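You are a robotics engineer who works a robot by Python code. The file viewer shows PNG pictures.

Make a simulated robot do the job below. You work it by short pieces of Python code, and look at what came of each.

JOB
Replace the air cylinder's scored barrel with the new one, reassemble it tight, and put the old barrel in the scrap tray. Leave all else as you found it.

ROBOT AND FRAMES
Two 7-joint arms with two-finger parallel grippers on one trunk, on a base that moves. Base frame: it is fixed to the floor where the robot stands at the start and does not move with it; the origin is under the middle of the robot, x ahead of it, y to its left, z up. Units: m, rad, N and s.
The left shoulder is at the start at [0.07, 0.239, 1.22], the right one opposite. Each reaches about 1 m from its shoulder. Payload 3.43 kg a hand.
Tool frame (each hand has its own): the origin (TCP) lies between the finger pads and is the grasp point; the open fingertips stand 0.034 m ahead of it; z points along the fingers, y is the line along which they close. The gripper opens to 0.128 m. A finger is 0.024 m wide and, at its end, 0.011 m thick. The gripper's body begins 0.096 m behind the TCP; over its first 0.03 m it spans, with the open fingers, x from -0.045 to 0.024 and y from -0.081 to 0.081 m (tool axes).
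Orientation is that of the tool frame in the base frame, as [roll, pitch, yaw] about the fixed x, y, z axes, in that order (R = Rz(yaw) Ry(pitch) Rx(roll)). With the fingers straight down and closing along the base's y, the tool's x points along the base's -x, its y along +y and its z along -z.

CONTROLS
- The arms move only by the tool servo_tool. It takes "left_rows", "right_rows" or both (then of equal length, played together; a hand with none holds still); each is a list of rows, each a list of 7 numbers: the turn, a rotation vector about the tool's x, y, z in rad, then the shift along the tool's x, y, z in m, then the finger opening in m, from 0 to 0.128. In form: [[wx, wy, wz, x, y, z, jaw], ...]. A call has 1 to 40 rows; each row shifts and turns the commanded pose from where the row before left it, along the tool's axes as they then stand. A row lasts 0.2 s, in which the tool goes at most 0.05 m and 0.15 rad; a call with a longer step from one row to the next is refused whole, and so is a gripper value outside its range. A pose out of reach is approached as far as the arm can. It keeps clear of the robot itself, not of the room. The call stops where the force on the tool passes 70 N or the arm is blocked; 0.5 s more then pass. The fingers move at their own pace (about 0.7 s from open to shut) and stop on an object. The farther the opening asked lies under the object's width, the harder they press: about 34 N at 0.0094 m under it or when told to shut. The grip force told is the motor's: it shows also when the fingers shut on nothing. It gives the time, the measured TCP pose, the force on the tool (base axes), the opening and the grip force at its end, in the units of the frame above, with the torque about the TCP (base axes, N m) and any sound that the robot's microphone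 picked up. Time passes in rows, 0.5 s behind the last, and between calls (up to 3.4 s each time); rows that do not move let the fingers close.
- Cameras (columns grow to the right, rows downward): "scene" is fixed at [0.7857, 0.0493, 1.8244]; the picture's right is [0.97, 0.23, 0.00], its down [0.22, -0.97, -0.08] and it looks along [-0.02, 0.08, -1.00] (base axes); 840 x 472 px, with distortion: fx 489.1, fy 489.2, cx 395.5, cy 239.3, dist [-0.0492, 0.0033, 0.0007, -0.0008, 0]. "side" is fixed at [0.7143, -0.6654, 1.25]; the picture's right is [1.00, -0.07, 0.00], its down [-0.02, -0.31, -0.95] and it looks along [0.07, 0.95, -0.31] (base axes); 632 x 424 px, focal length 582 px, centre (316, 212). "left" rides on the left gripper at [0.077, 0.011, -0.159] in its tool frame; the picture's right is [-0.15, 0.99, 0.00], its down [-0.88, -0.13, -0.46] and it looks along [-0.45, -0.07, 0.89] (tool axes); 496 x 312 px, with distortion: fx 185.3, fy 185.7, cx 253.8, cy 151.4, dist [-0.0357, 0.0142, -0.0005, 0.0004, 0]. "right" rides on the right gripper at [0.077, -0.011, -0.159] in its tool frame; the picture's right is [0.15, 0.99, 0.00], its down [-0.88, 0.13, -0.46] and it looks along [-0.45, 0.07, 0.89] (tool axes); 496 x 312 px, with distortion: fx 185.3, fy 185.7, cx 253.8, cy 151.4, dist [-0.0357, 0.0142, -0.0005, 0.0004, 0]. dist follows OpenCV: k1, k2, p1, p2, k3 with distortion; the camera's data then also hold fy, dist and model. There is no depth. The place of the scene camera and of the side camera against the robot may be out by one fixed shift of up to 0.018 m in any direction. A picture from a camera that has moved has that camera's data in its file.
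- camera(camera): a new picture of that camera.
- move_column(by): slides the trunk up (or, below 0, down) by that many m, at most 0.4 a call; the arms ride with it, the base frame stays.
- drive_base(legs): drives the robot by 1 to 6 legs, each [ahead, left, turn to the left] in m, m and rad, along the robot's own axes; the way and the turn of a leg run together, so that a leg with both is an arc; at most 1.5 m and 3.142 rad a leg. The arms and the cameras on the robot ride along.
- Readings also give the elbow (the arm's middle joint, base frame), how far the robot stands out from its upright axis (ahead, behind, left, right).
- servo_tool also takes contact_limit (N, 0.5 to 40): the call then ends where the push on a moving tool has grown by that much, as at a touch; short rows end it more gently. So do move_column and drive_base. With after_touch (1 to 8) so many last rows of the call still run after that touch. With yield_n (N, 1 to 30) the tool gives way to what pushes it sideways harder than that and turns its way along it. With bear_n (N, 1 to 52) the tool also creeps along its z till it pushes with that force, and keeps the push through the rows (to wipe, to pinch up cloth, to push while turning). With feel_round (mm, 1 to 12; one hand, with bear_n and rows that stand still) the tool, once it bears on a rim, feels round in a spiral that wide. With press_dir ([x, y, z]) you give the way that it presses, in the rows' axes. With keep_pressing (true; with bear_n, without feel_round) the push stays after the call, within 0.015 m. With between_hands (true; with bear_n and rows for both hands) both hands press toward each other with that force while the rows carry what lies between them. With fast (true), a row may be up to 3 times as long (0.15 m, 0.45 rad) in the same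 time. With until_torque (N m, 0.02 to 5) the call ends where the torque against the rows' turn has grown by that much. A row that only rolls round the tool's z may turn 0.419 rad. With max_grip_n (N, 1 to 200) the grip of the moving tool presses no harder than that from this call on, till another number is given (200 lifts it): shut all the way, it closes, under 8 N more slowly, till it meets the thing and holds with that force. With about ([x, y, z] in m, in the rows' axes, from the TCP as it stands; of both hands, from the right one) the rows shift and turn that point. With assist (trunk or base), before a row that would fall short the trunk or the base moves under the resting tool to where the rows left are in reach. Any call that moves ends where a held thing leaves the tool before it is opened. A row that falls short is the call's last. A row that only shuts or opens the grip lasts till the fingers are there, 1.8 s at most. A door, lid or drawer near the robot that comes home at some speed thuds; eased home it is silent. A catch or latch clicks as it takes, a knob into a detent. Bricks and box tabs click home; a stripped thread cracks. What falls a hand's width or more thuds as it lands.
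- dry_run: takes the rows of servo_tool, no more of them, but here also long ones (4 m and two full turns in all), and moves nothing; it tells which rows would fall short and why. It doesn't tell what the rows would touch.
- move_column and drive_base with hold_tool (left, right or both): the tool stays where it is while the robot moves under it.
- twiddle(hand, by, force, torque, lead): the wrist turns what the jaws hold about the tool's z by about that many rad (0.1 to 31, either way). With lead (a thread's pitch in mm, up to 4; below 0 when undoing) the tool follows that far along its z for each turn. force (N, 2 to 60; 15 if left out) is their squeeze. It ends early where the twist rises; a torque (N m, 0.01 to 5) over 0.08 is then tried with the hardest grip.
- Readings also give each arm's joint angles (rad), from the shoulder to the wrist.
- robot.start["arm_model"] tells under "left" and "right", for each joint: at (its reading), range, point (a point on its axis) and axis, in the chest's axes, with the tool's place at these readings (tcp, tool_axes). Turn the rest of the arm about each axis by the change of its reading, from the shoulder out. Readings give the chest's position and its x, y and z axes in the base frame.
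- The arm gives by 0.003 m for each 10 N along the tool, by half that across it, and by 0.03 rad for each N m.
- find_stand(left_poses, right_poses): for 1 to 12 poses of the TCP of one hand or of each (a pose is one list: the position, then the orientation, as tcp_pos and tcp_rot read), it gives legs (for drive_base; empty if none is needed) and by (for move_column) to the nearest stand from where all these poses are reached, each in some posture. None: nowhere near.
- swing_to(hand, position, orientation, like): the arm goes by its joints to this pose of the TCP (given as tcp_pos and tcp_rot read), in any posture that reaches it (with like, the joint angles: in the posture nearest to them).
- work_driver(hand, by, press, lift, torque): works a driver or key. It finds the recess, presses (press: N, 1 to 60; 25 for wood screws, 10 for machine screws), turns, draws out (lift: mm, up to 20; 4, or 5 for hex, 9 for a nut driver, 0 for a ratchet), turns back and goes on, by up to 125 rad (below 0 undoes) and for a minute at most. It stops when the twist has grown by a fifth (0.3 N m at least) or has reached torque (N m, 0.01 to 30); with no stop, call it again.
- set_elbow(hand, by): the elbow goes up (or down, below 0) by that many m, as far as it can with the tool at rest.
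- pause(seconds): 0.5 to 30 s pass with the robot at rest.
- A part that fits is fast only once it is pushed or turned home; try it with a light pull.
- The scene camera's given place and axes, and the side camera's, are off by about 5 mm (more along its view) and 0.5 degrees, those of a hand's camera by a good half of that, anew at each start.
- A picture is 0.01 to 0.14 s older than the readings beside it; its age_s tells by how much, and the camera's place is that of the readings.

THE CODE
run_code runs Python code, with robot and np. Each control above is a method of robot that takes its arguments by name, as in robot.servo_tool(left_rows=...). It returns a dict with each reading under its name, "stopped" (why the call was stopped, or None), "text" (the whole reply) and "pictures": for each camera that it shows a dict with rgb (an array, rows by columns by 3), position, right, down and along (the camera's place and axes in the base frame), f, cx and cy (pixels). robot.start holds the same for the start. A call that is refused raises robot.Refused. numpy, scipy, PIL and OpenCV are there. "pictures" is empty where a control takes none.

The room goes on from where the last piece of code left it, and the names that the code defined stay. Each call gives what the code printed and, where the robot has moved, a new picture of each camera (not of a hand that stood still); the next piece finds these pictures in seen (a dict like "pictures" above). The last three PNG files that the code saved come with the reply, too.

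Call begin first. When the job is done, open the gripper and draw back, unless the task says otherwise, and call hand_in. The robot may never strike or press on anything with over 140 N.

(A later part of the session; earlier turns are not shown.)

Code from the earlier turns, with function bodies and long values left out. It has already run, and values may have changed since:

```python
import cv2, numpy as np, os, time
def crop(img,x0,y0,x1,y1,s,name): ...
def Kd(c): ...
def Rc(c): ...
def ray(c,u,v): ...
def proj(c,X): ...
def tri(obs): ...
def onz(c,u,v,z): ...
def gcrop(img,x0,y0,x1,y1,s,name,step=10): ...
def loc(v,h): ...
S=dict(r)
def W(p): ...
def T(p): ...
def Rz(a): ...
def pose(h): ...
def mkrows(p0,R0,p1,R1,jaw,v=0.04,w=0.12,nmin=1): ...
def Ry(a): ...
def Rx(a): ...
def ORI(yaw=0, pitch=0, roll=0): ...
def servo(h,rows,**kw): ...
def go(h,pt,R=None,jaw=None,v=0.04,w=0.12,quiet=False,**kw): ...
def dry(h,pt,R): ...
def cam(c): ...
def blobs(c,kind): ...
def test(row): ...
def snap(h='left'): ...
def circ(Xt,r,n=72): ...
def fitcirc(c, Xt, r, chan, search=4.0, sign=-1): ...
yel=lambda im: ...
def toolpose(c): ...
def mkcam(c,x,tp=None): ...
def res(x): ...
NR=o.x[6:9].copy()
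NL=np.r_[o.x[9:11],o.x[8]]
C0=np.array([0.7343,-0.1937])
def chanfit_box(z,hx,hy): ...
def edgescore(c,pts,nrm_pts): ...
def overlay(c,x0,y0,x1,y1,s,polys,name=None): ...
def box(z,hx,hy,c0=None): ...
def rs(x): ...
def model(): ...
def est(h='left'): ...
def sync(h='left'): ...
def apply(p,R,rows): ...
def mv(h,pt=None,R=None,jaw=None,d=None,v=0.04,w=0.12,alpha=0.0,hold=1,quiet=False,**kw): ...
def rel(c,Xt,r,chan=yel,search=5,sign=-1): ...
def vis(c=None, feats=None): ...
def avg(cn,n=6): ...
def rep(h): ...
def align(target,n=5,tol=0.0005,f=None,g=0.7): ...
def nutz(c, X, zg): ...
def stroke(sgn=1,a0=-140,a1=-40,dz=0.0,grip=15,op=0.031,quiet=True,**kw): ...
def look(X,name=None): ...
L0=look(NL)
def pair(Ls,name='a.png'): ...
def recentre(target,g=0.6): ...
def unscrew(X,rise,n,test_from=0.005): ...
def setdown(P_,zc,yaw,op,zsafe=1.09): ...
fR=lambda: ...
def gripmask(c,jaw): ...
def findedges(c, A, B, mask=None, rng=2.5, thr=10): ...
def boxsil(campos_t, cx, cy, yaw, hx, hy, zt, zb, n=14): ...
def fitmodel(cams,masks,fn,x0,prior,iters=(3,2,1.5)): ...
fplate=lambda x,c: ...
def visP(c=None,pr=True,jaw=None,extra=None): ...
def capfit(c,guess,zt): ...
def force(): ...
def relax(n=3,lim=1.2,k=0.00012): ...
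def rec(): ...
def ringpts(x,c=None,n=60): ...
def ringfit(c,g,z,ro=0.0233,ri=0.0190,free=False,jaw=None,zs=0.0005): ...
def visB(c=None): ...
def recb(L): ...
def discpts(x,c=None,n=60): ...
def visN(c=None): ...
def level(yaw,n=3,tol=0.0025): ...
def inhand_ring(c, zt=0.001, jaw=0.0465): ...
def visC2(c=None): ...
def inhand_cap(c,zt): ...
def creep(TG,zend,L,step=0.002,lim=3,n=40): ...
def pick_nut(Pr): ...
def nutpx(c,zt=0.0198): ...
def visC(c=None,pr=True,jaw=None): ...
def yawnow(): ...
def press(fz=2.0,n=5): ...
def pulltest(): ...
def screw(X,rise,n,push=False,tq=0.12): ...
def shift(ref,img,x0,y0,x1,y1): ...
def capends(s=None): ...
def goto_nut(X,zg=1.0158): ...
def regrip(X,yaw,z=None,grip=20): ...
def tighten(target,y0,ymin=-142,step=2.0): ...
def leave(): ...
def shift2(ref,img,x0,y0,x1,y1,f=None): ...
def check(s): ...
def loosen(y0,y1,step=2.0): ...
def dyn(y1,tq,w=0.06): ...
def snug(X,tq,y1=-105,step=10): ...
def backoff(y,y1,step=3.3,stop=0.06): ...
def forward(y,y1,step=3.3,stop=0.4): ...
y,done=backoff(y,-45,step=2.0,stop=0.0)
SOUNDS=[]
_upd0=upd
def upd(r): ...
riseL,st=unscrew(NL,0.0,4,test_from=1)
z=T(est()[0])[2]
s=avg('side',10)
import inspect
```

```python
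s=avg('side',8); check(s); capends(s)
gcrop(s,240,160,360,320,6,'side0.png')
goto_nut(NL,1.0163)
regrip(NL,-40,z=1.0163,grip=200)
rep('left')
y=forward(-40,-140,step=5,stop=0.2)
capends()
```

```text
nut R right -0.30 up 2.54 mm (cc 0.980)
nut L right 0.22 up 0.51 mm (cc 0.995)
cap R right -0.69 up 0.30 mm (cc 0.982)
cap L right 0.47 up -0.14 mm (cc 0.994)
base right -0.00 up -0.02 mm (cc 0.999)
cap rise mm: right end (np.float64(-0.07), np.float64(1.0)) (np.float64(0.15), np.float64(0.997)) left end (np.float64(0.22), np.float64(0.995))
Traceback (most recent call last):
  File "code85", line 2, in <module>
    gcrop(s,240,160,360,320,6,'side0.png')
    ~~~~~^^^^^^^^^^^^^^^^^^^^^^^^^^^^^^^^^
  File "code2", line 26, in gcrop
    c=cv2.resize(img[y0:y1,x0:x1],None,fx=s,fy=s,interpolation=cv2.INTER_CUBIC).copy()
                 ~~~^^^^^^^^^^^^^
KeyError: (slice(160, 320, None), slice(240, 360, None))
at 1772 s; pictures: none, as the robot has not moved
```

```python
print(type(s), s.keys() if isinstance(s,dict) else s.shape)
gcrop(np.clip(s['rgb'],0,255).astype(np.uint8),240,160,360,320,6,'side0.png')
goto_nut(NL,1.0163)
regrip(NL,-40,z=1.0163,grip=200)
rep('left')
y=forward(-40,-140,step=5,stop=0.2)
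capends()
```

```text
<class 'dict'> dict_keys(['position', 'right', 'down', 'along', 'f', 'cx', 'cy', 'age_s', 'rgb'])
vis tcp [ 0.7356 -0.1555  1.0355] read [ 0.7353 -0.1559  1.0355] errs [[0.25, 0.43]]
vis tcp [ 0.7346 -0.1564  1.0347] read [ 0.7344 -0.1564  1.0347] errs [[0.23, -0.03]]
l t 1777.0 T [ 0.7335 -0.1566  1.0189] ypr [-90.08  -0.52  -0.21] F [-0.9  0.1  0.1] M [-0.02  0.04  0.  ] w 0.0343 gf 0.2  
vis tcp [ 0.7339 -0.1564  1.0173] read [ 0.7338 -0.1566  1.0173] errs [[0.12, 0.26]]
l t 1781.3 T [ 0.7342 -0.1562  1.0159] ypr [-40.46   0.17   0.03] F [0.9 0.3 0. ] M [ 0.04 -0.04 -0.03] w 0.0236 gf 33.8  
[(-45.2, 0.01, 0.0236), (-50.4, 0.0, 0.0236), (-55.2, 0.02, 0.0236), (-60.3, 0.03, 0.0236), (-65.2, 0.02, 0.0236), (-70.3, 0.02, 0.0236), (-75.3, 0.02, 0.0236), (-80.4, 0.01, 0.0236), (-85.2, 0.04, 0.0236), (-90.3, 0.0, 0.0236), (-95.2, 0.0, 0.0236), (-100.3, 0.02, 0.0236), (-105.3, 0.0, 0.0236), (-110.1, -0.02, 0.0236), (-115.3, 0.01, 0.0236), (-120.3, 0.04, 0.0236), (-125.3, 0.03, 0.0236), (-130.4, 0.01, 0.0236), (-135.2, 0.04, 0.0236), (-140.3, 0.02, 0.0236)]
cap rise mm: right end (np.float64(-0.07), np.float64(1.0)) (np.float64(0.15), np.float64(0.997)) left end (np.float64(0.36), np.float64(0.993))
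at 1795 s; pictures: scene, left, side, side0.png
```

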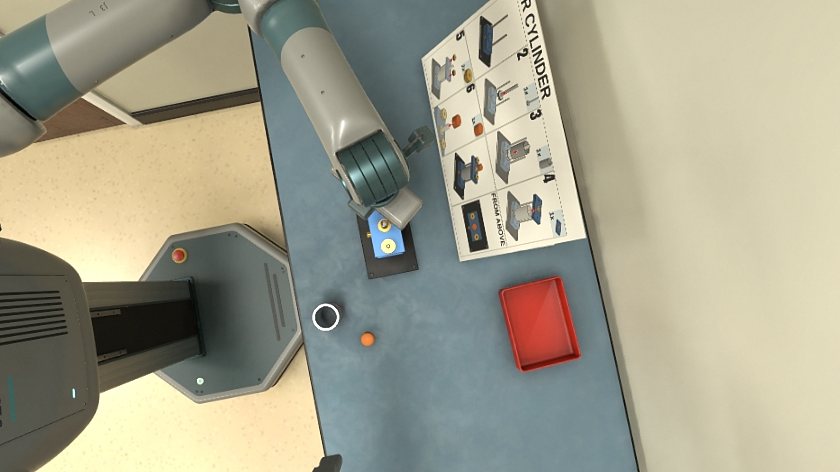

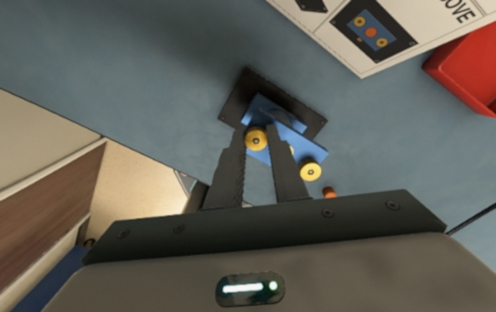

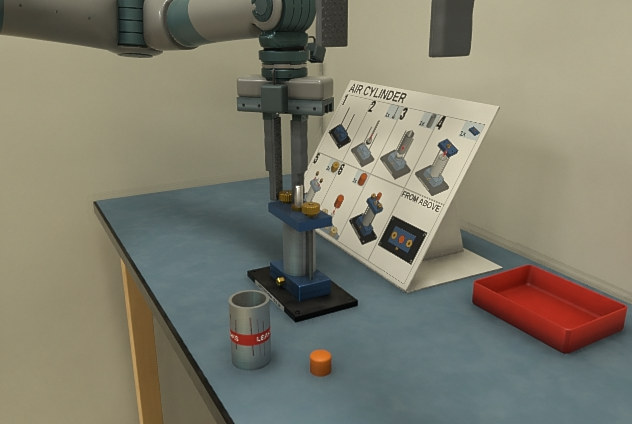

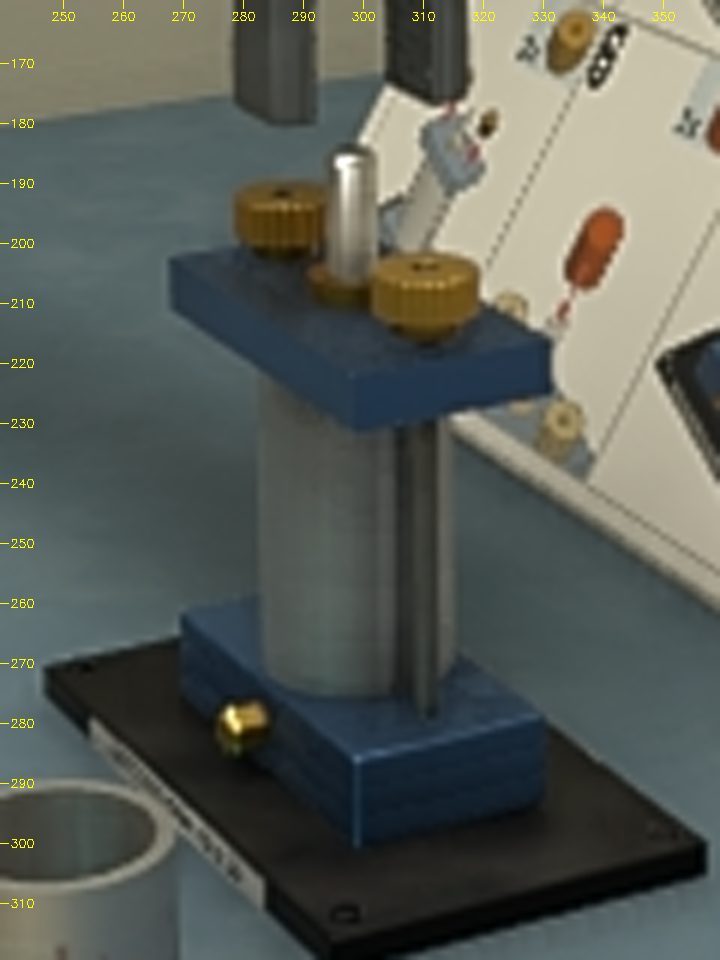

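```python
regrip(NL,-40,z=1.0161,grip=200)
y=forward(-40,-100,step=4,stop=0.2)
s=capends();check(s)
y=forward(y,-140,step=4,stop=0.2)
s=capends();check(s)
```

```text
[(-44.3, 0.01, 0.0232), (-48.1, 0.02, 0.0232), (-52.0, 0.06, 0.0232), (-56.3, 0.01, 0.0232), (-60.2, 0.01, 0.0232), (-64.1, 0.01, 0.0232), (-68.0, 0.05, 0.0232), (-72.0, 0.01, 0.0232), (-76.0, 0.0, 0.0232), (-80.0, 0.02, 0.0232), (-83.9, 0.03, 0.0232), (-88.2, 0.01, 0.0232), (-92.3, 0.04, 0.0232), (-96.2, 0.03, 0.0232), (-100.2, 0.03, 0.0232)]
cap rise mm: right end (np.float64(-0.07), np.float64(1.0)) (np.float64(0.15), np.float64(0.997)) left end (np.float64(0.36), np.float64(0.995))
nut R right -0.27 up 2.61 mm (cc 0.979)
nut L right 1.87 up -0.31 mm (cc 0.978)
cap R right -0.72 up 0.40 mm (cc 0.981)
cap L right 0.73 up -0.75 mm (cc 0.940)
base right 0.04 up 0.02 mm (cc 0.999)
[(-104.1, 0.01, 0.0232), (-108.1, 0.02, 0.0232), (-112.0, 0.02, 0.0231), (-115.9, 0.03, 0.0231), (-120.1, 0.06, 0.0231), (-124.1, 0.04, 0.0231), (-128.2, 0.04, 0.0231), (-132.2, 0.01, 0.0231), (-136.1, 0.04, 0.0231), (-140.1, -0.01, 0.0231)]
cap rise mm: right end (np.float64(-0.07), np.float64(1.0)) (np.float64(0.15), np.float64(0.997)) left end (np.float64(0.44), np.float64(0.995))
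nut R right -0.28 up 2.61 mm (cc 0.979)
nut L right -1.18 up 0.77 mm (cc 0.972)
cap R right -0.73 up 0.41 mm (cc 0.981)
cap L right 0.78 up -0.12 mm (cc 0.979)
base right -0.01 up -0.02 mm (cc 0.999)
at 1818 s; pictures: scene, side
```

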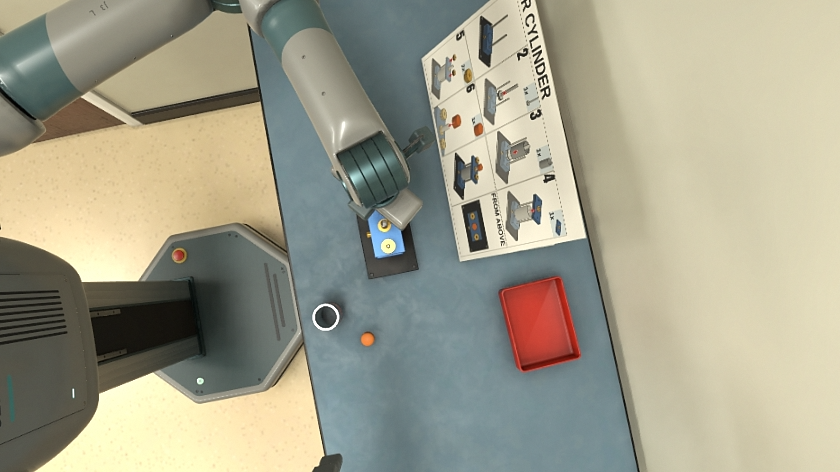

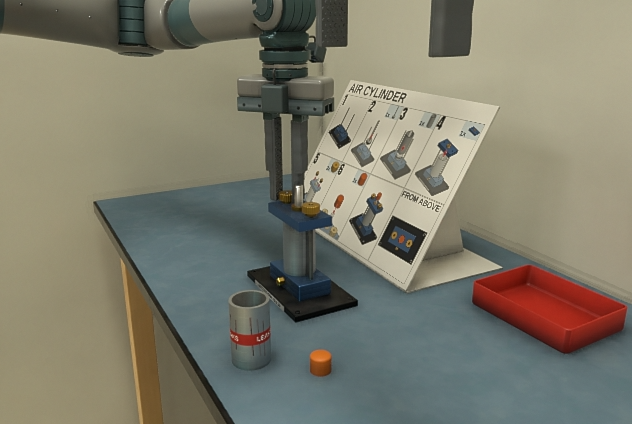

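```python
regrip(NL,-40,z=1.0158,grip=200)
y=forward(-40,-70,step=3,stop=0.2)
s=capends()
y=forward(y,-100,step=3,stop=0.2)
s=capends();check(s)
```

```text
[(-43.1, 0.02, 0.0237), (-46.2, 0.02, 0.0237), (-49.2, -0.02, 0.0237), (-52.0, 0.0, 0.0237), (-55.0, 0.02, 0.0237), (-58.0, 0.03, 0.0237), (-61.1, 0.0, 0.0237), (-64.2, 0.04, 0.0237), (-67.0, 0.04, 0.0237), (-70.1, 0.04, 0.0237)]
cap rise mm: right end (np.float64(-0.07), np.float64(1.0)) (np.float64(0.15), np.float64(0.997)) left end (np.float64(0.29), np.float64(0.99))
[(-73.0, 0.03, 0.0237), (-76.1, 0.03, 0.0237), (-79.2, 0.04, 0.0237), (-82.1, 0.0, 0.0237), (-85.1, 0.0, 0.0237), (-88.1, 0.02, 0.0237), (-91.0, 0.02, 0.0237), (-94.1, -0.02, 0.0237), (-97.1, -0.02, 0.0237), (-100.1, 0.02, 0.0237)]
cap rise mm: right end (np.float64(0.0), np.float64(1.0)) (np.float64(0.22), np.float64(0.999)) left end (np.float64(0.15), np.float64(0.996))
nut R right -0.26 up 2.59 mm (cc 0.980)
nut L right 1.92 up -0.54 mm (cc 0.976)
cap R right -0.64 up 0.49 mm (cc 0.983)
cap L right 0.75 up -1.03 mm (cc 0.930)
base right 0.02 up -0.01 mm (cc 0.999)
at 1839 s; pictures: scene, left, side
```

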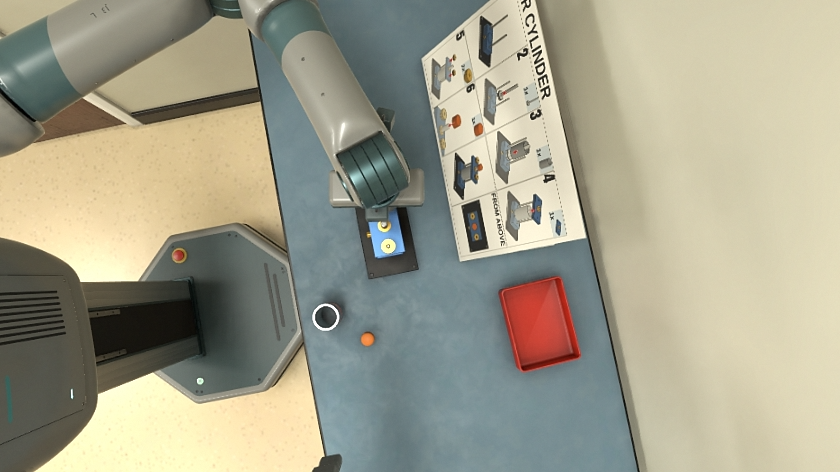

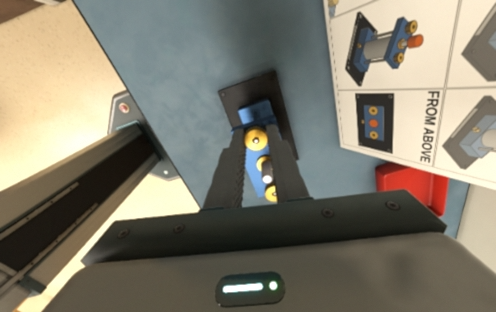

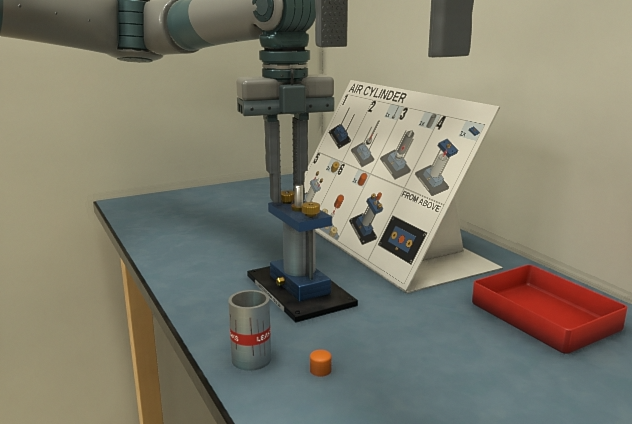

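```python
leave()
s=avg('side',10); check(s); capends(s)
goto_nut(NR,1.0183)
rise,st=screw(NR,0.0026,8)
print(rise,st)
s=capends()
```

```text
nut R right -0.27 up 2.60 mm (cc 0.980)
nut L right 0.08 up -0.15 mm (cc 0.998)
cap R right -0.69 up 0.45 mm (cc 0.982)
cap L right 0.12 up -0.07 mm (cc 0.989)
base right 0.00 up 0.01 mm (cc 0.999)
cap rise mm: right end (np.float64(-0.07), np.float64(1.0)) (np.float64(0.15), np.float64(0.996)) left end (np.float64(0.0), np.float64(0.998))
vis tcp [ 0.7328 -0.2299  1.0344] read [ 0.7324 -0.2311  1.0344] errs [[0.37, 1.13]]
vis tcp [ 0.7339 -0.2299  1.0341] read [ 0.7342 -0.2305  1.0341] errs [[-0.27, 0.6]]
vis tcp [ 0.7353 -0.2297  1.0347] read [ 0.7352 -0.2296  1.0347] errs [[0.01, -0.06]]
l t 1848.7 T [ 0.7358 -0.2318  1.0201] ypr [-90.02  -0.11   0.21] F [-0.2  0.2  0. ] M [0.02 0.01 0.01] w 0.0336 gf 0.1  
vis tcp [ 0.7358 -0.2302  1.0195] read [ 0.7358 -0.2313  1.0195] errs [[-0.01, 1.13]]
vis tcp [ 0.7346 -0.2317  1.0194] read [ 0.7342 -0.233   1.0194] errs [[0.39, 1.29]]
vis tcp [ 0.7346 -0.2304  1.0186] read [ 0.7342 -0.2307  1.0186] errs [[0.35, 0.34]]
rise 2.32 yaw -140 z 1.02 e [-0.8  0.2 -0.2] F [ 2.5  1.4 -0.1] M -0.01 w 0.0236 None None
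rise 2.04 yaw -140 z 1.017 e [-0.1  0.2 -0.9] F [ 2.1 -0.9 -1.6] M 0.03 w 0.0238 None None
rise 1.76 yaw -140 z 1.0183 e [-0.1 -0.2 -0.8] F [-0.3  2.2  0.4] M -0.01 w 0.0242 None None
rise 1.49 yaw -140 z 1.0169 e [ 0.5 -0.9 -1. ] F [-0.5  3.3 -0.1] M 0.04 w 0.0235 None None
rise 1.21 yaw -140 z 1.0159 e [1.1 0.9 0.4] F [-3.5 -0.9 -2.1] M 0.07 w 0.0236 None None
rise 0.93 yaw -140 z 1.0179 e [-0.7  1.3 -0.4] F [ 2.4 -2.2 -0.2] M 0.02 w 0.0239 None None
rise 0.65 yaw -140 z 1.0166 e [ 0.1 -0.6 -1.4] F [-0.6 -0.2 -0. ] M 0.01 w 0.0238 None None
rise 0.37 yaw -140 z 1.0152 e [-1.6 -0.2 -0. ] F [ 4.6  1.5 -0.2] M 0.07 w 0.0233 None None
0.00036979297161857734 more
cap rise mm: right end (np.float64(0.07), np.float64(1.0)) (np.float64(0.15), np.float64(0.996)) left end (np.float64(0.15), np.float64(0.994))
at 1915 s; pictures: scene, left, side
```

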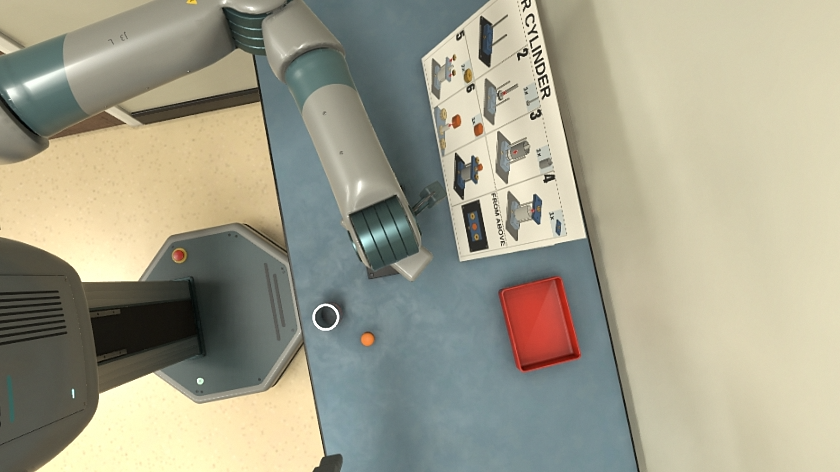

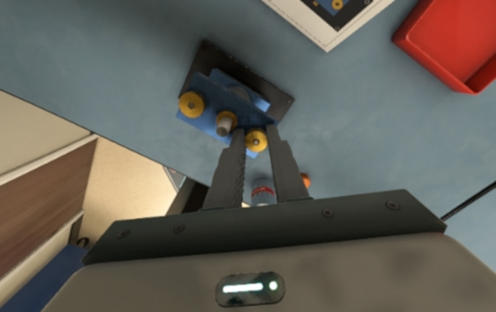

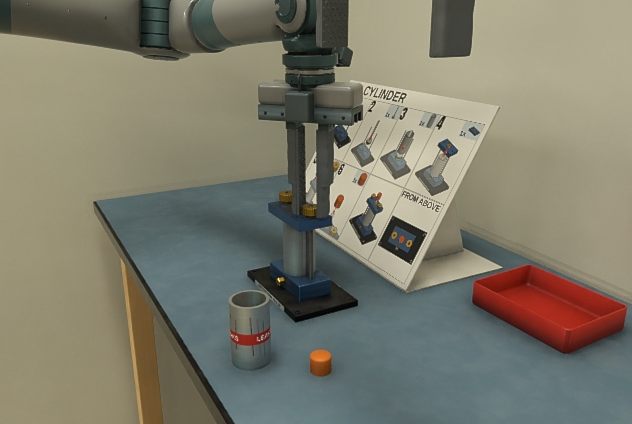

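```python
regrip(NR,-40,z=1.0162,grip=200)
y=forward(-40,-140,step=4,stop=0.33)
capends()
if y<=-139:
    regrip(NR,-40,z=1.0160,grip=200)
    y=forward(-40,-140,step=3.3,stop=0.33)
    capends()
print(y)
```

```text
[(-44.6, 0.01, 0.0239), (-48.4, 0.03, 0.0239), (-52.5, 0.03, 0.0239), (-56.4, 0.05, 0.0239), (-60.6, 0.03, 0.0239), (-64.5, 0.02, 0.0239), (-68.5, 0.02, 0.0239), (-72.4, 0.0, 0.0239), (-76.3, 0.01, 0.0239), (-80.3, 0.04, 0.0239), (-84.4, 0.01, 0.0239), (-88.8, -0.02, 0.0239), (-92.5, 0.05, 0.0239), (-96.7, 0.01, 0.0239), (-100.5, 0.03, 0.0239), (-104.5, 0.04, 0.0239), (-108.6, 0.04, 0.0239), (-112.5, 0.01, 0.0239), (-116.2, 0.05, 0.0239), (-120.4, 0.03, 0.0239), (-124.3, 0.01, 0.0239), (-128.3, 0.06, 0.0239), (-132.5, 0.04, 0.0239), (-136.4, 0.05, 0.0239), (-140.3, 0.07, 0.0239)]
cap rise mm: right end (np.float64(0.0), np.float64(1.0)) (np.float64(0.07), np.float64(0.999)) left end (np.float64(-0.07), np.float64(0.995))
[(-43.7, 0.07, 0.0235), (-46.9, 0.05, 0.0235), (-50.3, 0.07, 0.0235), (-53.5, 0.04, 0.0235), (-56.8, 0.05, 0.0235), (-60.2, 0.08, 0.0235), (-63.5, 0.08, 0.0235), (-66.7, 0.04, 0.0235), (-70.0, 0.11, 0.0235), (-73.2, 0.11, 0.0235), (-76.5, 0.1, 0.0235), (-79.9, 0.06, 0.0235), (-83.0, 0.1, 0.0235), (-86.3, 0.13, 0.0235), (-89.7, 0.1, 0.0235), (-93.0, 0.14, 0.0235), (-96.5, 0.15, 0.0235), (-99.6, 0.14, 0.0235), (-103.0, 0.15, 0.0235), (-106.3, 0.12, 0.0235), (-109.4, 0.15, 0.0235), (-112.8, 0.09, 0.0235), (-116.1, 0.15, 0.0235), (-119.3, 0.15, 0.0235), (-122.6, 0.1, 0.0235), (-125.8, 0.16, 0.0235), (-129.1, 0.12, 0.0235), (-132.6, 0.17, 0.0235), (-135.7, 0.16, 0.0235), (-139.1, 0.18, 0.0235)]
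cap rise mm: right end (np.float64(-0.14), np.float64(1.0)) (np.float64(-0.07), np.float64(0.998)) left end (np.float64(0.15), np.float64(0.994))
-138.99999999999997
at 1967 s; pictures: scene, side
```

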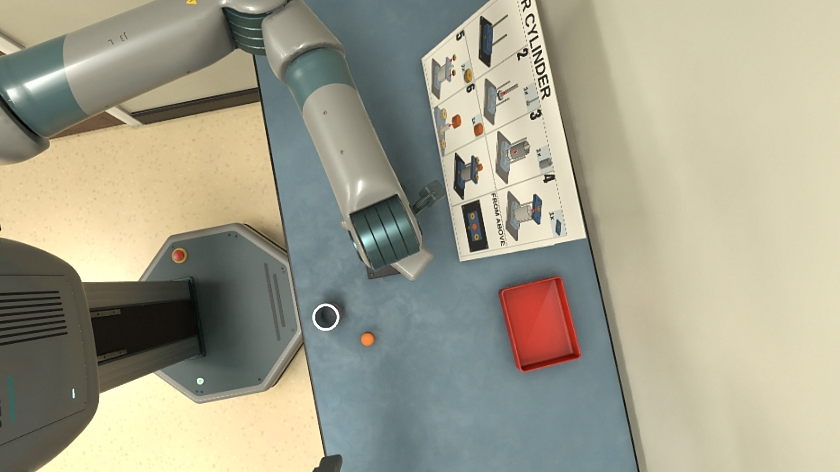

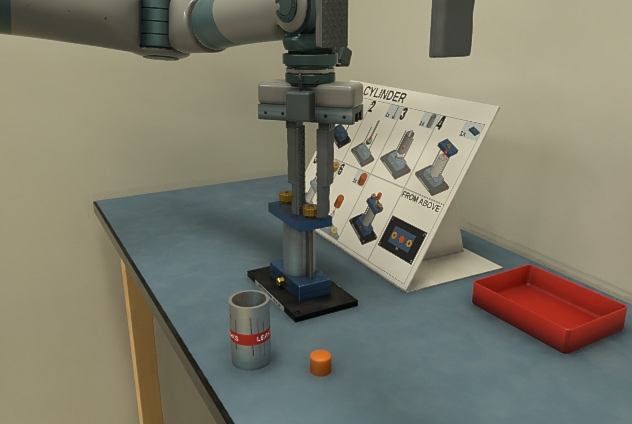

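```python
leave()
s=avg('side',10); check(s); capends(s)
goto_nut(NL,1.0160)
regrip(NL,-40,z=1.0158,grip=200)
y=forward(-40,-120,step=3.3,stop=0.36)
capends()
print(y)
```

```text
nut R right -0.28 up -0.17 mm (cc 0.996)
nut L right 0.17 up -0.17 mm (cc 0.996)
cap R right 0.01 up -0.12 mm (cc 0.999)
cap L right 0.27 up 0.11 mm (cc 0.991)
base right -0.04 up -0.10 mm (cc 0.999)
cap rise mm: right end (np.float64(-0.22), np.float64(0.999)) (np.float64(-0.07), np.float64(0.998)) left end (np.float64(0.29), np.float64(0.997))
vis tcp [ 0.7351 -0.1573  1.0349] read [ 0.735  -0.1577  1.0349] errs [[0.12, 0.36]]
vis tcp [ 0.7346 -0.1563  1.0366] read [ 0.7343 -0.1562  1.0366] errs [[0.27, -0.14]]
l t 1976.6 T [ 0.7344 -0.1567  1.016 ] ypr [-90.36   0.06  -0.26] F [ 0.9  0.5 -0.5] M [-0.02 -0.01  0.01] w 0.0335 gf 0.1  
vis tcp [ 0.7343 -0.1559  1.0154] read [ 0.7341 -0.1557  1.0154] errs [[0.2, -0.13]]
vis tcp [ 0.7336 -0.1566  1.0143] read [ 0.7333 -0.1564  1.0143] errs [[0.3, -0.24]]
[(-42.9, 0.15, 0.0238), (-46.3, 0.11, 0.0238), (-49.8, 0.13, 0.0238), (-52.8, 0.13, 0.0238), (-56.3, 0.12, 0.0238), (-59.4, 0.12, 0.0238), (-62.7, 0.13, 0.0236), (-66.4, 0.11, 0.0237), (-69.6, 0.1, 0.0234), (-72.5, 0.11, 0.0233), (-75.9, 0.14, 0.0233), (-79.3, 0.16, 0.0233), (-82.5, 0.15, 0.0233), (-86.0, 0.13, 0.0233), (-89.2, 0.17, 0.0233), (-92.4, 0.17, 0.0233), (-95.6, 0.14, 0.0233), (-99.3, 0.14, 0.0233), (-102.3, 0.19, 0.0233), (-105.5, 0.17, 0.0233), (-108.8, 0.21, 0.0233), (-112.1, 0.23, 0.0233), (-115.5, 0.15, 0.0233), (-118.6, 0.2, 0.0233)]
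cap rise mm: right end (np.float64(-0.22), np.float64(0.999)) (np.float64(0.0), np.float64(0.999)) left end (np.float64(0.22), np.float64(0.997))
-119.19999999999993
at 1999 s; pictures: scene, left, side
```

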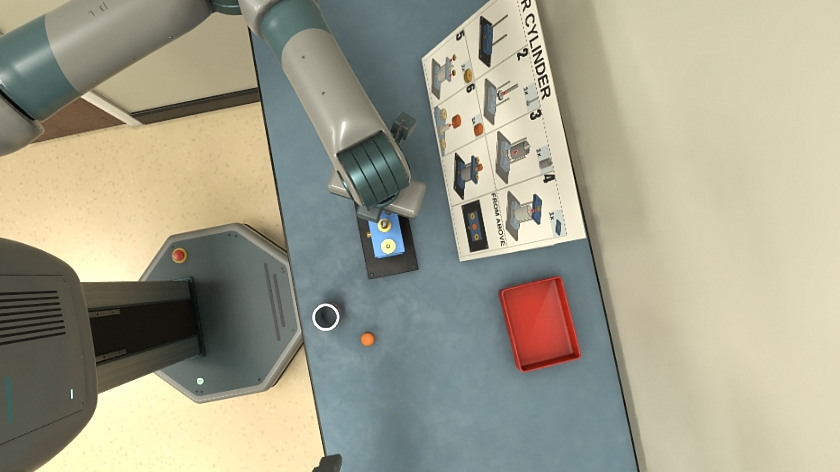

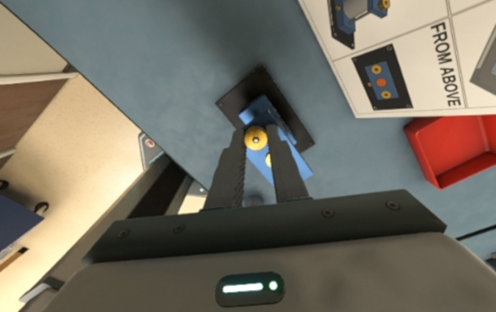

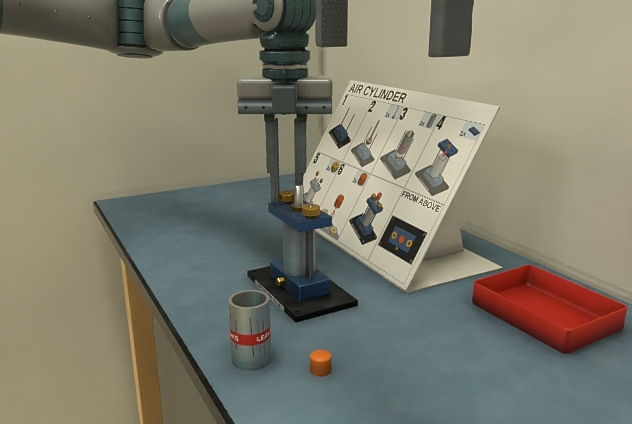

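```python
leave()
s=avg('side',10); check(s); capends(s)
goto_nut(NR,1.0160)
regrip(NR,-40,z=1.0156,grip=200)
y=forward(-40,-140,step=3.3,stop=0.37)
capends()
print(y)
```

```text
nut R right -0.15 up -0.01 mm (cc 0.997)
nut L right -0.02 up -0.27 mm (cc 0.998)
cap R right -0.03 up -0.00 mm (cc 0.997)
cap L right 0.27 up -0.24 mm (cc 0.987)
base right 0.01 up -0.03 mm (cc 0.999)
cap rise mm: right end (np.float64(-0.29), np.float64(0.999)) (np.float64(-0.07), np.float64(0.999)) left end (np.float64(0.0), np.float64(0.997))
vis tcp [ 0.7333 -0.23    1.0358] read [ 0.7328 -0.2292  1.0358] errs [[0.45, -0.8]]
vis tcp [ 0.734  -0.2306  1.0352] read [ 0.7348 -0.23    1.0352] errs [[-0.78, -0.66]]
l t 2009.4 T [ 0.7357 -0.2296  1.0167] ypr [-90.08   0.     0.09] F [ 0.  -0.4  0.7] M [-0.01  0.01 -0.01] w 0.0343 gf 0.2  
vis tcp [ 0.735  -0.2299  1.0174] read [ 0.7352 -0.2308  1.0174] errs [[-0.18, 0.9]]
vis tcp [ 0.7341 -0.2309  1.0162] read [ 0.7344 -0.2304  1.0162] errs [[-0.31, -0.54]]
[(-42.7, 0.26, 0.0235), (-45.8, 0.22, 0.0235), (-49.3, 0.23, 0.0235), (-52.4, 0.25, 0.0235), (-55.7, 0.25, 0.0235), (-59.2, 0.25, 0.0235), (-62.5, 0.26, 0.0235), (-65.6, 0.25, 0.0235), (-69.1, 0.27, 0.0235), (-72.3, 0.28, 0.0235), (-75.6, 0.25, 0.0235), (-78.8, 0.3, 0.0235), (-82.1, 0.3, 0.0235), (-85.3, 0.27, 0.0235), (-88.8, 0.28, 0.0235), (-92.0, 0.28, 0.0235), (-95.1, 0.28, 0.0235), (-98.6, 0.33, 0.0235), (-101.7, 0.28, 0.0236), (-105.1, 0.34, 0.0236), (-108.7, 0.32, 0.0236), (-111.7, 0.29, 0.0236), (-114.9, 0.35, 0.0236), (-118.4, 0.41, 0.0236)]
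cap rise mm: right end (np.float64(-0.29), np.float64(0.999)) (np.float64(-0.22), np.float64(0.998)) left end (np.float64(0.07), np.float64(0.996))
-119.19999999999993
at 2033 s; pictures: scene, left, side
```

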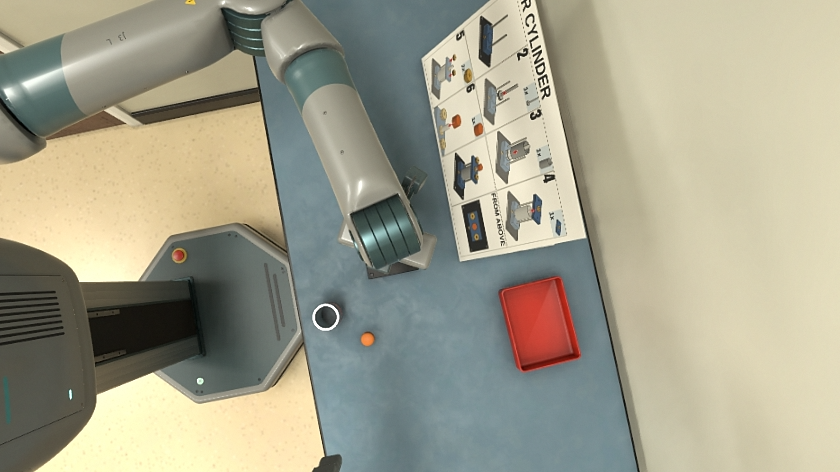

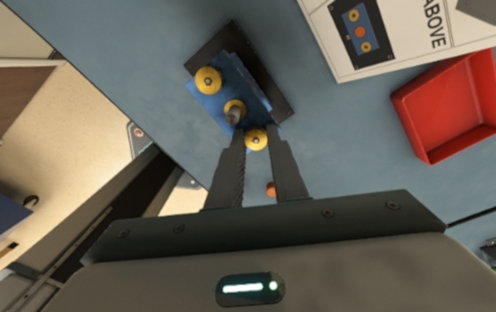

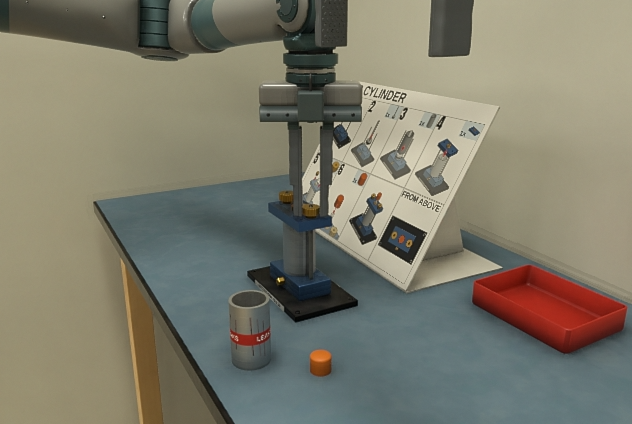

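```python
print([upd(robot.pause(seconds=0.5))['left_wrist_torque'][2] for i in range(4)])
leave()
s=avg('side',10); check(s); capends(s)
goto_nut(NL,1.0160)
regrip(NL,-40,z=1.0156,grip=200)
y=forward(-40,-140,step=3.3,stop=0.38)
print([upd(robot.pause(seconds=0.5))['left_wrist_torque'][2] for i in range(4)])
capends()
print(y)
```

```text
[0.24, 0.12, 0.08, 0.1]
nut R right -0.03 up -0.26 mm (cc 0.997)
nut L right 0.14 up -0.19 mm (cc 0.997)
cap R right 0.08 up -0.27 mm (cc 0.999)
cap L right 0.31 up -0.06 mm (cc 0.992)
base right -0.02 up -0.11 mm (cc 0.999)
cap rise mm: right end (np.float64(-0.36), np.float64(0.999)) (np.float64(-0.14), np.float64(0.999)) left end (np.float64(0.15), np.float64(0.996))
vis tcp [ 0.7342 -0.157   1.0353] read [ 0.7347 -0.1569  1.0353] errs [[-0.47, -0.11]]
l t 2043.2 T [ 0.7344 -0.1574  1.0171] ypr [-90.08   0.06   0.09] F [ 0.6  0.6 -0.7] M [-0.   -0.03  0.03] w 0.0338 gf 0.0  
vis tcp [ 0.7349 -0.1566  1.017 ] read [ 0.7346 -0.1572  1.017 ] errs [[0.31, 0.53]]
[(-42.9, 0.26, 0.0237), (-45.8, 0.24, 0.0237), (-49.6, 0.18, 0.0237), (-52.4, 0.22, 0.0237), (-56.2, 0.2, 0.0237), (-59.4, 0.15, 0.0236), (-62.7, 0.08, 0.0233), (-65.7, 0.14, 0.023), (-69.0, 0.24, 0.023), (-72.5, 0.25, 0.023), (-75.4, 0.24, 0.023), (-78.9, 0.3, 0.023), (-82.1, 0.23, 0.023), (-85.2, 0.27, 0.023), (-88.9, 0.28, 0.023), (-91.9, 0.27, 0.023), (-95.3, 0.29, 0.023), (-98.5, 0.28, 0.023), (-102.0, 0.31, 0.0231), (-105.3, 0.33, 0.0231), (-108.6, 0.37, 0.0231), (-111.7, 0.31, 0.0231), (-115.1, 0.29, 0.0231), (-118.3, 0.34, 0.0231), (-121.8, 0.29, 0.0231), (-124.9, 0.3, 0.0231), (-128.5, 0.35, 0.0231), (-131.6, 0.29, 0.0231), (-135.1, 0.22, 0.0231), (-138.1, 0.34, 0.0231)]
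[0.15, 0.13, 0.09, 0.11]
cap rise mm: right end (np.float64(-0.29), np.float64(0.999)) (np.float64(-0.14), np.float64(0.999)) left end (np.float64(0.07), np.float64(0.995))
-138.99999999999997
at 2072 s; pictures: scene, left, side
```

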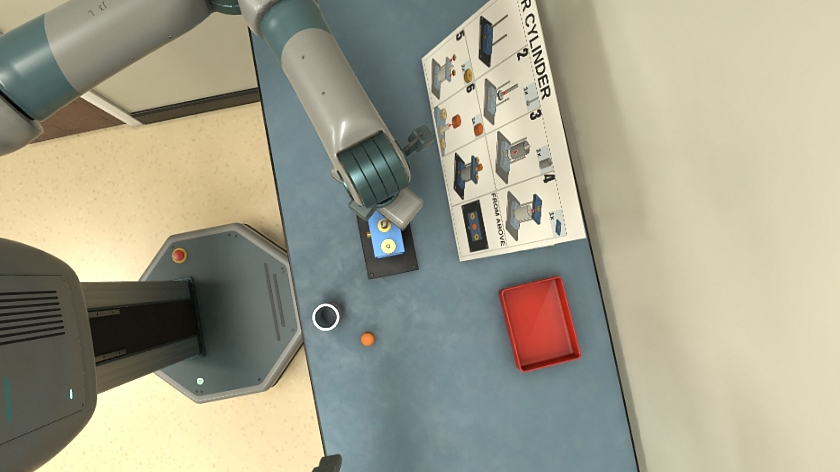

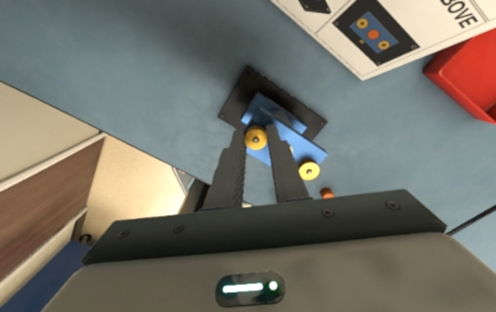

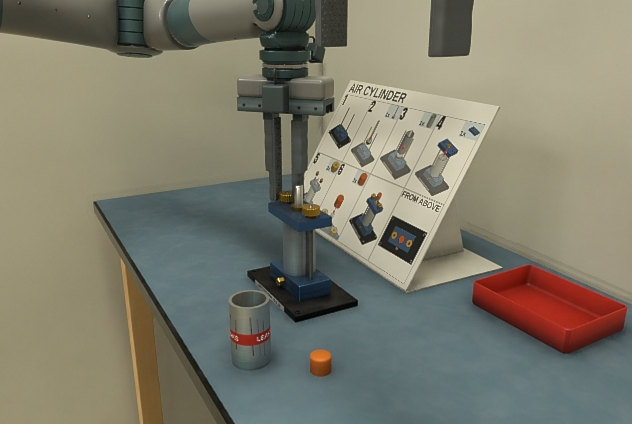

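```python
regrip(NL,-60,z=1.0154,grip=200)
y=forward(-60,-120,step=3.0,stop=0.42)
print([upd(robot.pause(seconds=0.5))['left_wrist_torque'][2] for i in range(6)])
leave()
s=avg('side',12); check(s); capends(s)
```

```text
[(-62.2, 0.18, 0.0237), (-65.5, 0.18, 0.0241), (-68.6, 0.13, 0.0234), (-71.5, 0.12, 0.0232), (-74.5, 0.2, 0.0231), (-77.1, 0.32, 0.0231), (-80.2, 0.35, 0.0232), (-83.0, 0.37, 0.0232), (-85.9, 0.37, 0.0232), (-89.0, 0.33, 0.0232), (-91.9, 0.34, 0.0235), (-95.3, 0.35, 0.0237), (-98.4, 0.15, 0.0238), (-101.2, 0.28, 0.0234), (-104.3, 0.25, 0.0234), (-107.4, 0.22, 0.0234), (-110.4, 0.18, 0.0234), (-113.6, 0.14, 0.0237), (-116.4, 0.08, 0.0237), (-119.7, 0.12, 0.0234)]
[0.1, 0.05, 0.08, 0.01, -0.01, -0.02]
nut R right 0.03 up -0.11 mm (cc 0.996)
nut L right 0.02 up -0.44 mm (cc 0.998)
cap R right -0.04 up -0.14 mm (cc 0.998)
cap L right 0.27 up -0.39 mm (cc 0.986)
base right 0.01 up 0.01 mm (cc 0.999)
cap rise mm: right end (np.float64(-0.36), np.float64(0.999)) (np.float64(-0.14), np.float64(0.999)) left end (np.float64(-0.22), np.float64(0.996))
at 2099 s; pictures: scene, left, side
```

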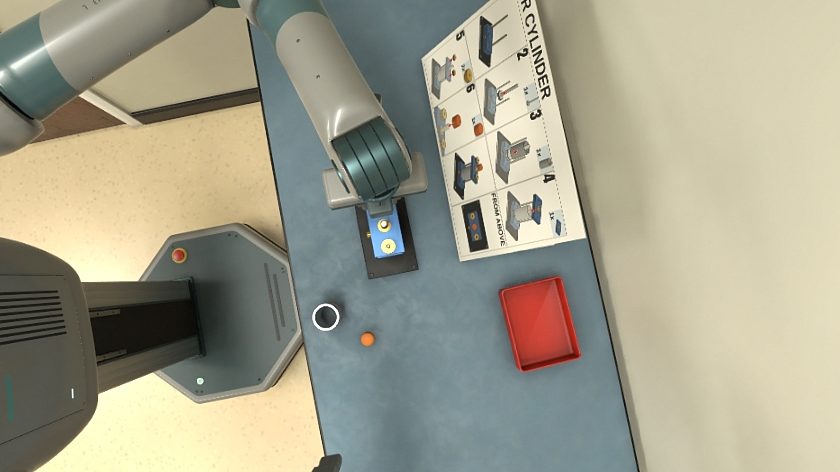

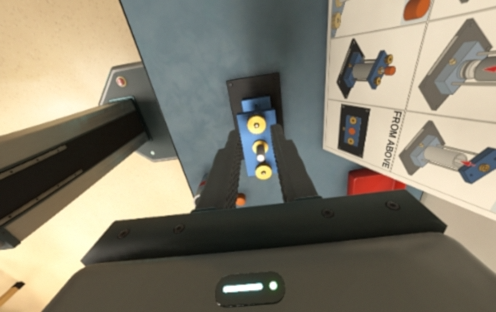

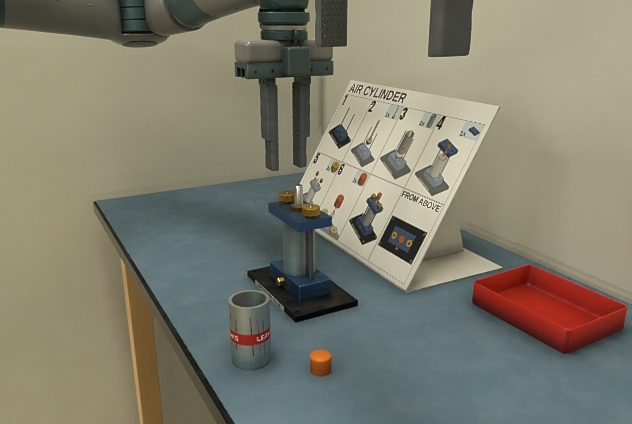

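```python
goto_nut(NR,1.0160)
regrip(NR,-40,z=1.0154,grip=200)
y=forward(-40,-140,step=2.5,stop=0.46)
print([upd(robot.pause(seconds=0.5))['left_wrist_torque'][2] for i in range(6)])
leave()
s=avg('side',12); check(s); capends(s)
```

```text
vis tcp [ 0.735  -0.2304  1.0364] read [ 0.7355 -0.2304  1.0364] errs [[-0.41, 0.03]]
l t 2103.5 T [ 0.7343 -0.2314  1.0168] ypr [-89.85   0.06  -0.09] F [ 0.1  0.8 -0.1] M [ 0.02 -0.02  0.  ] w 0.0344 gf 0.0  
vis tcp [ 0.7341 -0.2311  1.0161] read [ 0.7338 -0.2309  1.0161] errs [[0.3, -0.28]]
[(-42.2, 0.16, 0.0236), (-44.9, 0.14, 0.0238), (-47.2, 0.18, 0.0237), (-49.9, 0.07, 0.0234), (-52.3, 0.16, 0.023), (-54.7, 0.21, 0.0229), (-57.0, 0.26, 0.0229), (-59.4, 0.3, 0.023), (-61.9, 0.37, 0.0234), (-64.2, 0.33, 0.0237), (-66.9, 0.29, 0.0238), (-69.4, 0.27, 0.0239), (-71.9, 0.25, 0.0239), (-74.8, 0.24, 0.0239), (-77.1, 0.16, 0.0239), (-79.8, 0.16, 0.0239), (-82.2, 0.17, 0.0236), (-84.8, 0.08, 0.0237), (-87.3, 0.11, 0.0236), (-89.6, 0.2, 0.0235), (-92.1, 0.29, 0.0235), (-94.3, 0.29, 0.0235), (-96.8, 0.34, 0.0236), (-99.5, 0.3, 0.0237), (-101.6, 0.32, 0.0236), (-104.3, 0.3, 0.0237), (-106.9, 0.25, 0.0238), (-109.7, 0.25, 0.0238), (-112.0, 0.25, 0.0238), (-114.6, 0.26, 0.0238), (-117.3, 0.17, 0.0237), (-119.6, 0.15, 0.0236), (-122.2, 0.1, 0.0235), (-124.7, 0.13, 0.0236), (-127.0, 0.19, 0.0235), (-129.7, 0.28, 0.0235), (-131.8, 0.33, 0.0236), (-134.5, 0.33, 0.0236), (-137.3, 0.21, 0.0232), (-139.4, 0.28, 0.0233)]
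[0.17, 0.14, 0.11, 0.12, 0.1, 0.07]
nut R right -0.25 up -0.28 mm (cc 0.996)
nut L right 0.17 up -0.37 mm (cc 0.999)
cap R right -0.14 up -0.32 mm (cc 0.999)
cap L right 0.25 up -0.11 mm (cc 0.991)
base right -0.03 up -0.12 mm (cc 0.999)
cap rise mm: right end (np.float64(-0.36), np.float64(0.999)) (np.float64(-0.29), np.float64(0.999)) left end (np.float64(-0.07), np.float64(0.997))
at 2148 s; pictures: scene, left, side
```

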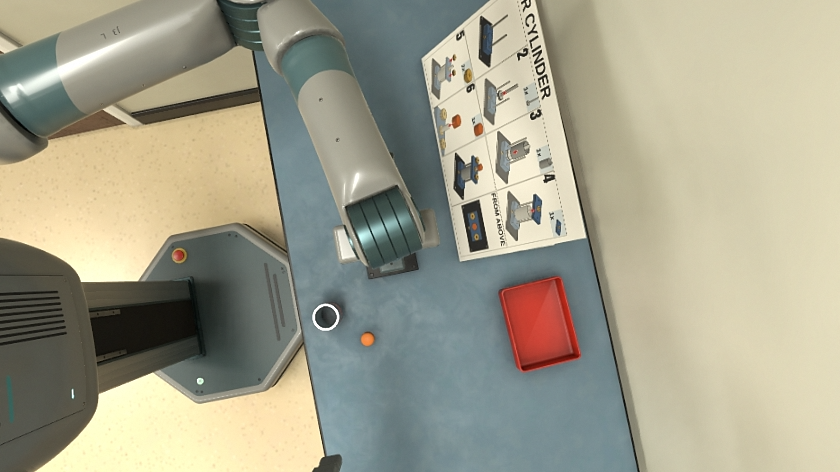

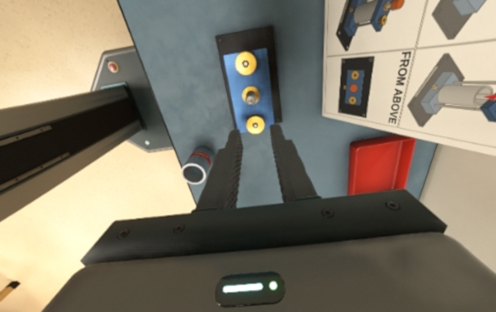

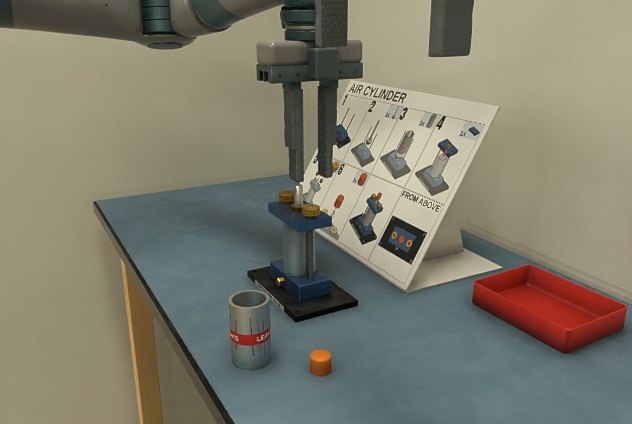

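```python
import linecache
ks=sorted([k for k in linecache.cache if k.startswith('code')],key=lambda k:int(k[4:]))
import types
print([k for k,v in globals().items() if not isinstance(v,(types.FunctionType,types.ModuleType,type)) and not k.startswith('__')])
print(ks)
```

```text
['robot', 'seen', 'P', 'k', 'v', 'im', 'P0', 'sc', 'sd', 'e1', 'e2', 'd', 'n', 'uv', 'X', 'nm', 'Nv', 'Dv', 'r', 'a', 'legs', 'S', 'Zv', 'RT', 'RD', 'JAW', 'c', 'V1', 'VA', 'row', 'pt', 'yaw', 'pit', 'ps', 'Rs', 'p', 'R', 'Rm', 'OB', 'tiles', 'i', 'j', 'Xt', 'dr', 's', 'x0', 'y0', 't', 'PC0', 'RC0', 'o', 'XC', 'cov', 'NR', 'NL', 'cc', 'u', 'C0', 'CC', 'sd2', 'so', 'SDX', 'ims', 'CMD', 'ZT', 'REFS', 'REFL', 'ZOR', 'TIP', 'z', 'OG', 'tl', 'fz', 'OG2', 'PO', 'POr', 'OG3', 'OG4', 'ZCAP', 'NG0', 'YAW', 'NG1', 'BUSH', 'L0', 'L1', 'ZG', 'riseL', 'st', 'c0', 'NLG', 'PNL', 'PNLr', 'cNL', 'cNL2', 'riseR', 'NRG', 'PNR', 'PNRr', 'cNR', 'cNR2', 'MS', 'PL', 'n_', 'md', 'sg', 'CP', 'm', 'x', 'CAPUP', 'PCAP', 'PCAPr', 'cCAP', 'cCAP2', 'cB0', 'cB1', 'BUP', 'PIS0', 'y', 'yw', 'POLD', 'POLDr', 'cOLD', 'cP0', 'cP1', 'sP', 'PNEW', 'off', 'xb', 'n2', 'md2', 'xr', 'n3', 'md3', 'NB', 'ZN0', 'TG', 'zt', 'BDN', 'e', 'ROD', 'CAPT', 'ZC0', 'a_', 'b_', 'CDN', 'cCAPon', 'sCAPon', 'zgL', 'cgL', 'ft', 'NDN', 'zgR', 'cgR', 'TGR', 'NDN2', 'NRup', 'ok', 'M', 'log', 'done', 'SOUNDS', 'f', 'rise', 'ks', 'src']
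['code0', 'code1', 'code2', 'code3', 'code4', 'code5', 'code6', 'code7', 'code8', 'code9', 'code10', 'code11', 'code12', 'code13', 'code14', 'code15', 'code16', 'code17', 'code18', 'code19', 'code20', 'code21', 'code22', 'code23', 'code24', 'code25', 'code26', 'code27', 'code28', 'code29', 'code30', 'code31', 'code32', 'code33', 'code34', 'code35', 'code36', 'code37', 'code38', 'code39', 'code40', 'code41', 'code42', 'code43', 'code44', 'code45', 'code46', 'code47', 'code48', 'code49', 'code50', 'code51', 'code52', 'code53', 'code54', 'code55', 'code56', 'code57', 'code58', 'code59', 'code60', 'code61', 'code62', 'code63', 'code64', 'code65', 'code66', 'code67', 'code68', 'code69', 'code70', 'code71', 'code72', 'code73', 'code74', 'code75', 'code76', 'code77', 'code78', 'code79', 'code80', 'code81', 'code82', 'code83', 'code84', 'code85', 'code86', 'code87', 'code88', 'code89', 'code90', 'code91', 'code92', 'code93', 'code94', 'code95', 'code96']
at 2148 s; pictures: none, as the robot has not moved
```

```python
s=avg('side',10)
print('rod top vs before swap',shift2(L0[1],s,292,180,304,192))
def flatgrip(X,y0,dy,z=1.0157):
    ws=[]
    for k in range(4):
        y=y0+k*dy
        regrip(X,y,z=z,grip=200); ws.append(S['left_grip_width'])
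        print('try',y,ws[-1],S['left_wrist_torque'][2])
        if ws[-1]<=0.02315: return y
    y=y0+int(np.argmin(ws))*dy
    regrip(X,y,z=z,grip=200); print('use',y,S['left_grip_width']); return y
def paused(y,n,step,wait=(0.5,1.5,1.5),stop=0.45):
    for k in range(n):
        y+=step
        mv('left',R=ORI(y),hold=1,quiet=True); Ms=[S['left_wrist_torque'][2]]
        for w_ in wait: Ms.append(upd(robot.pause(seconds=w_))['left_wrist_torque'][2])
        print(round(yawnow(),1),Ms,S['left_grip_width'])
        if abs(Ms[0])>stop or S['_heard']: break
    return y
goto_nut(NR,1.0160)
y=flatgrip(NR,-134,9)
y=paused(y,16,3.0)
```

```text
rod top vs before swap right -0.11 up -1.21 mm (cc 0.925)
vis tcp [ 0.7338 -0.2292  1.0345] read [ 0.7342 -0.2281  1.0345] errs [[-0.35, -1.09]]
vis tcp [ 0.7341 -0.2302  1.0355] read [ 0.7344 -0.2296  1.0355] errs [[-0.32, -0.67]]
l t 2152.7 T [ 0.7348 -0.2306  1.0152] ypr [-89.79   0.17  -0.03] F [0.6 0.2 0.3] M [-0.   -0.01 -0.01] w 0.0342 gf 0.0  
vis tcp [ 0.7347 -0.2312  1.0157] read [ 0.7346 -0.2308  1.0157] errs [[0.16, -0.37]]
try -134 0.0233 0.08
try -125 0.0233 -0.03
try -116 0.0237 -0.03
try -107 0.0235 0.05
use -134 0.0234
-131.1 [-0.22, -0.08, -0.03, -0.03] 0.0234
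-128.2 [-0.28, -0.12, -0.04, -0.03] 0.0234
-125.3 [-0.39, -0.11, -0.02, -0.02] 0.0235
-122.2 [-0.34, -0.1, -0.05, -0.02] 0.0235
-119.4 [-0.31, -0.15, -0.01, -0.02] 0.0235
-116.4 [-0.32, -0.15, -0.03, 0.02] 0.0235
-113.1 [-0.32, -0.14, -0.07, -0.08] 0.0235
-110.3 [-0.36, -0.15, -0.03, -0.02] 0.0235
-107.2 [-0.34, -0.15, -0.03, -0.01] 0.0235
-104.2 [-0.37, -0.19, -0.07, 0.02] 0.0235
-101.4 [-0.34, -0.16, -0.06, -0.04] 0.0235
-98.3 [-0.32, -0.15, -0.04, -0.01] 0.0235
-95.2 [-0.34, -0.15, -0.04, -0.04] 0.0235
-92.2 [-0.32, -0.16, -0.03, -0.04] 0.0235
-89.3 [-0.35, -0.15, -0.02, -0.03] 0.0235
-86.4 [-0.3, -0.16, -0.05, -0.04] 0.0235
at 2242 s; pictures: scene, left, side
```

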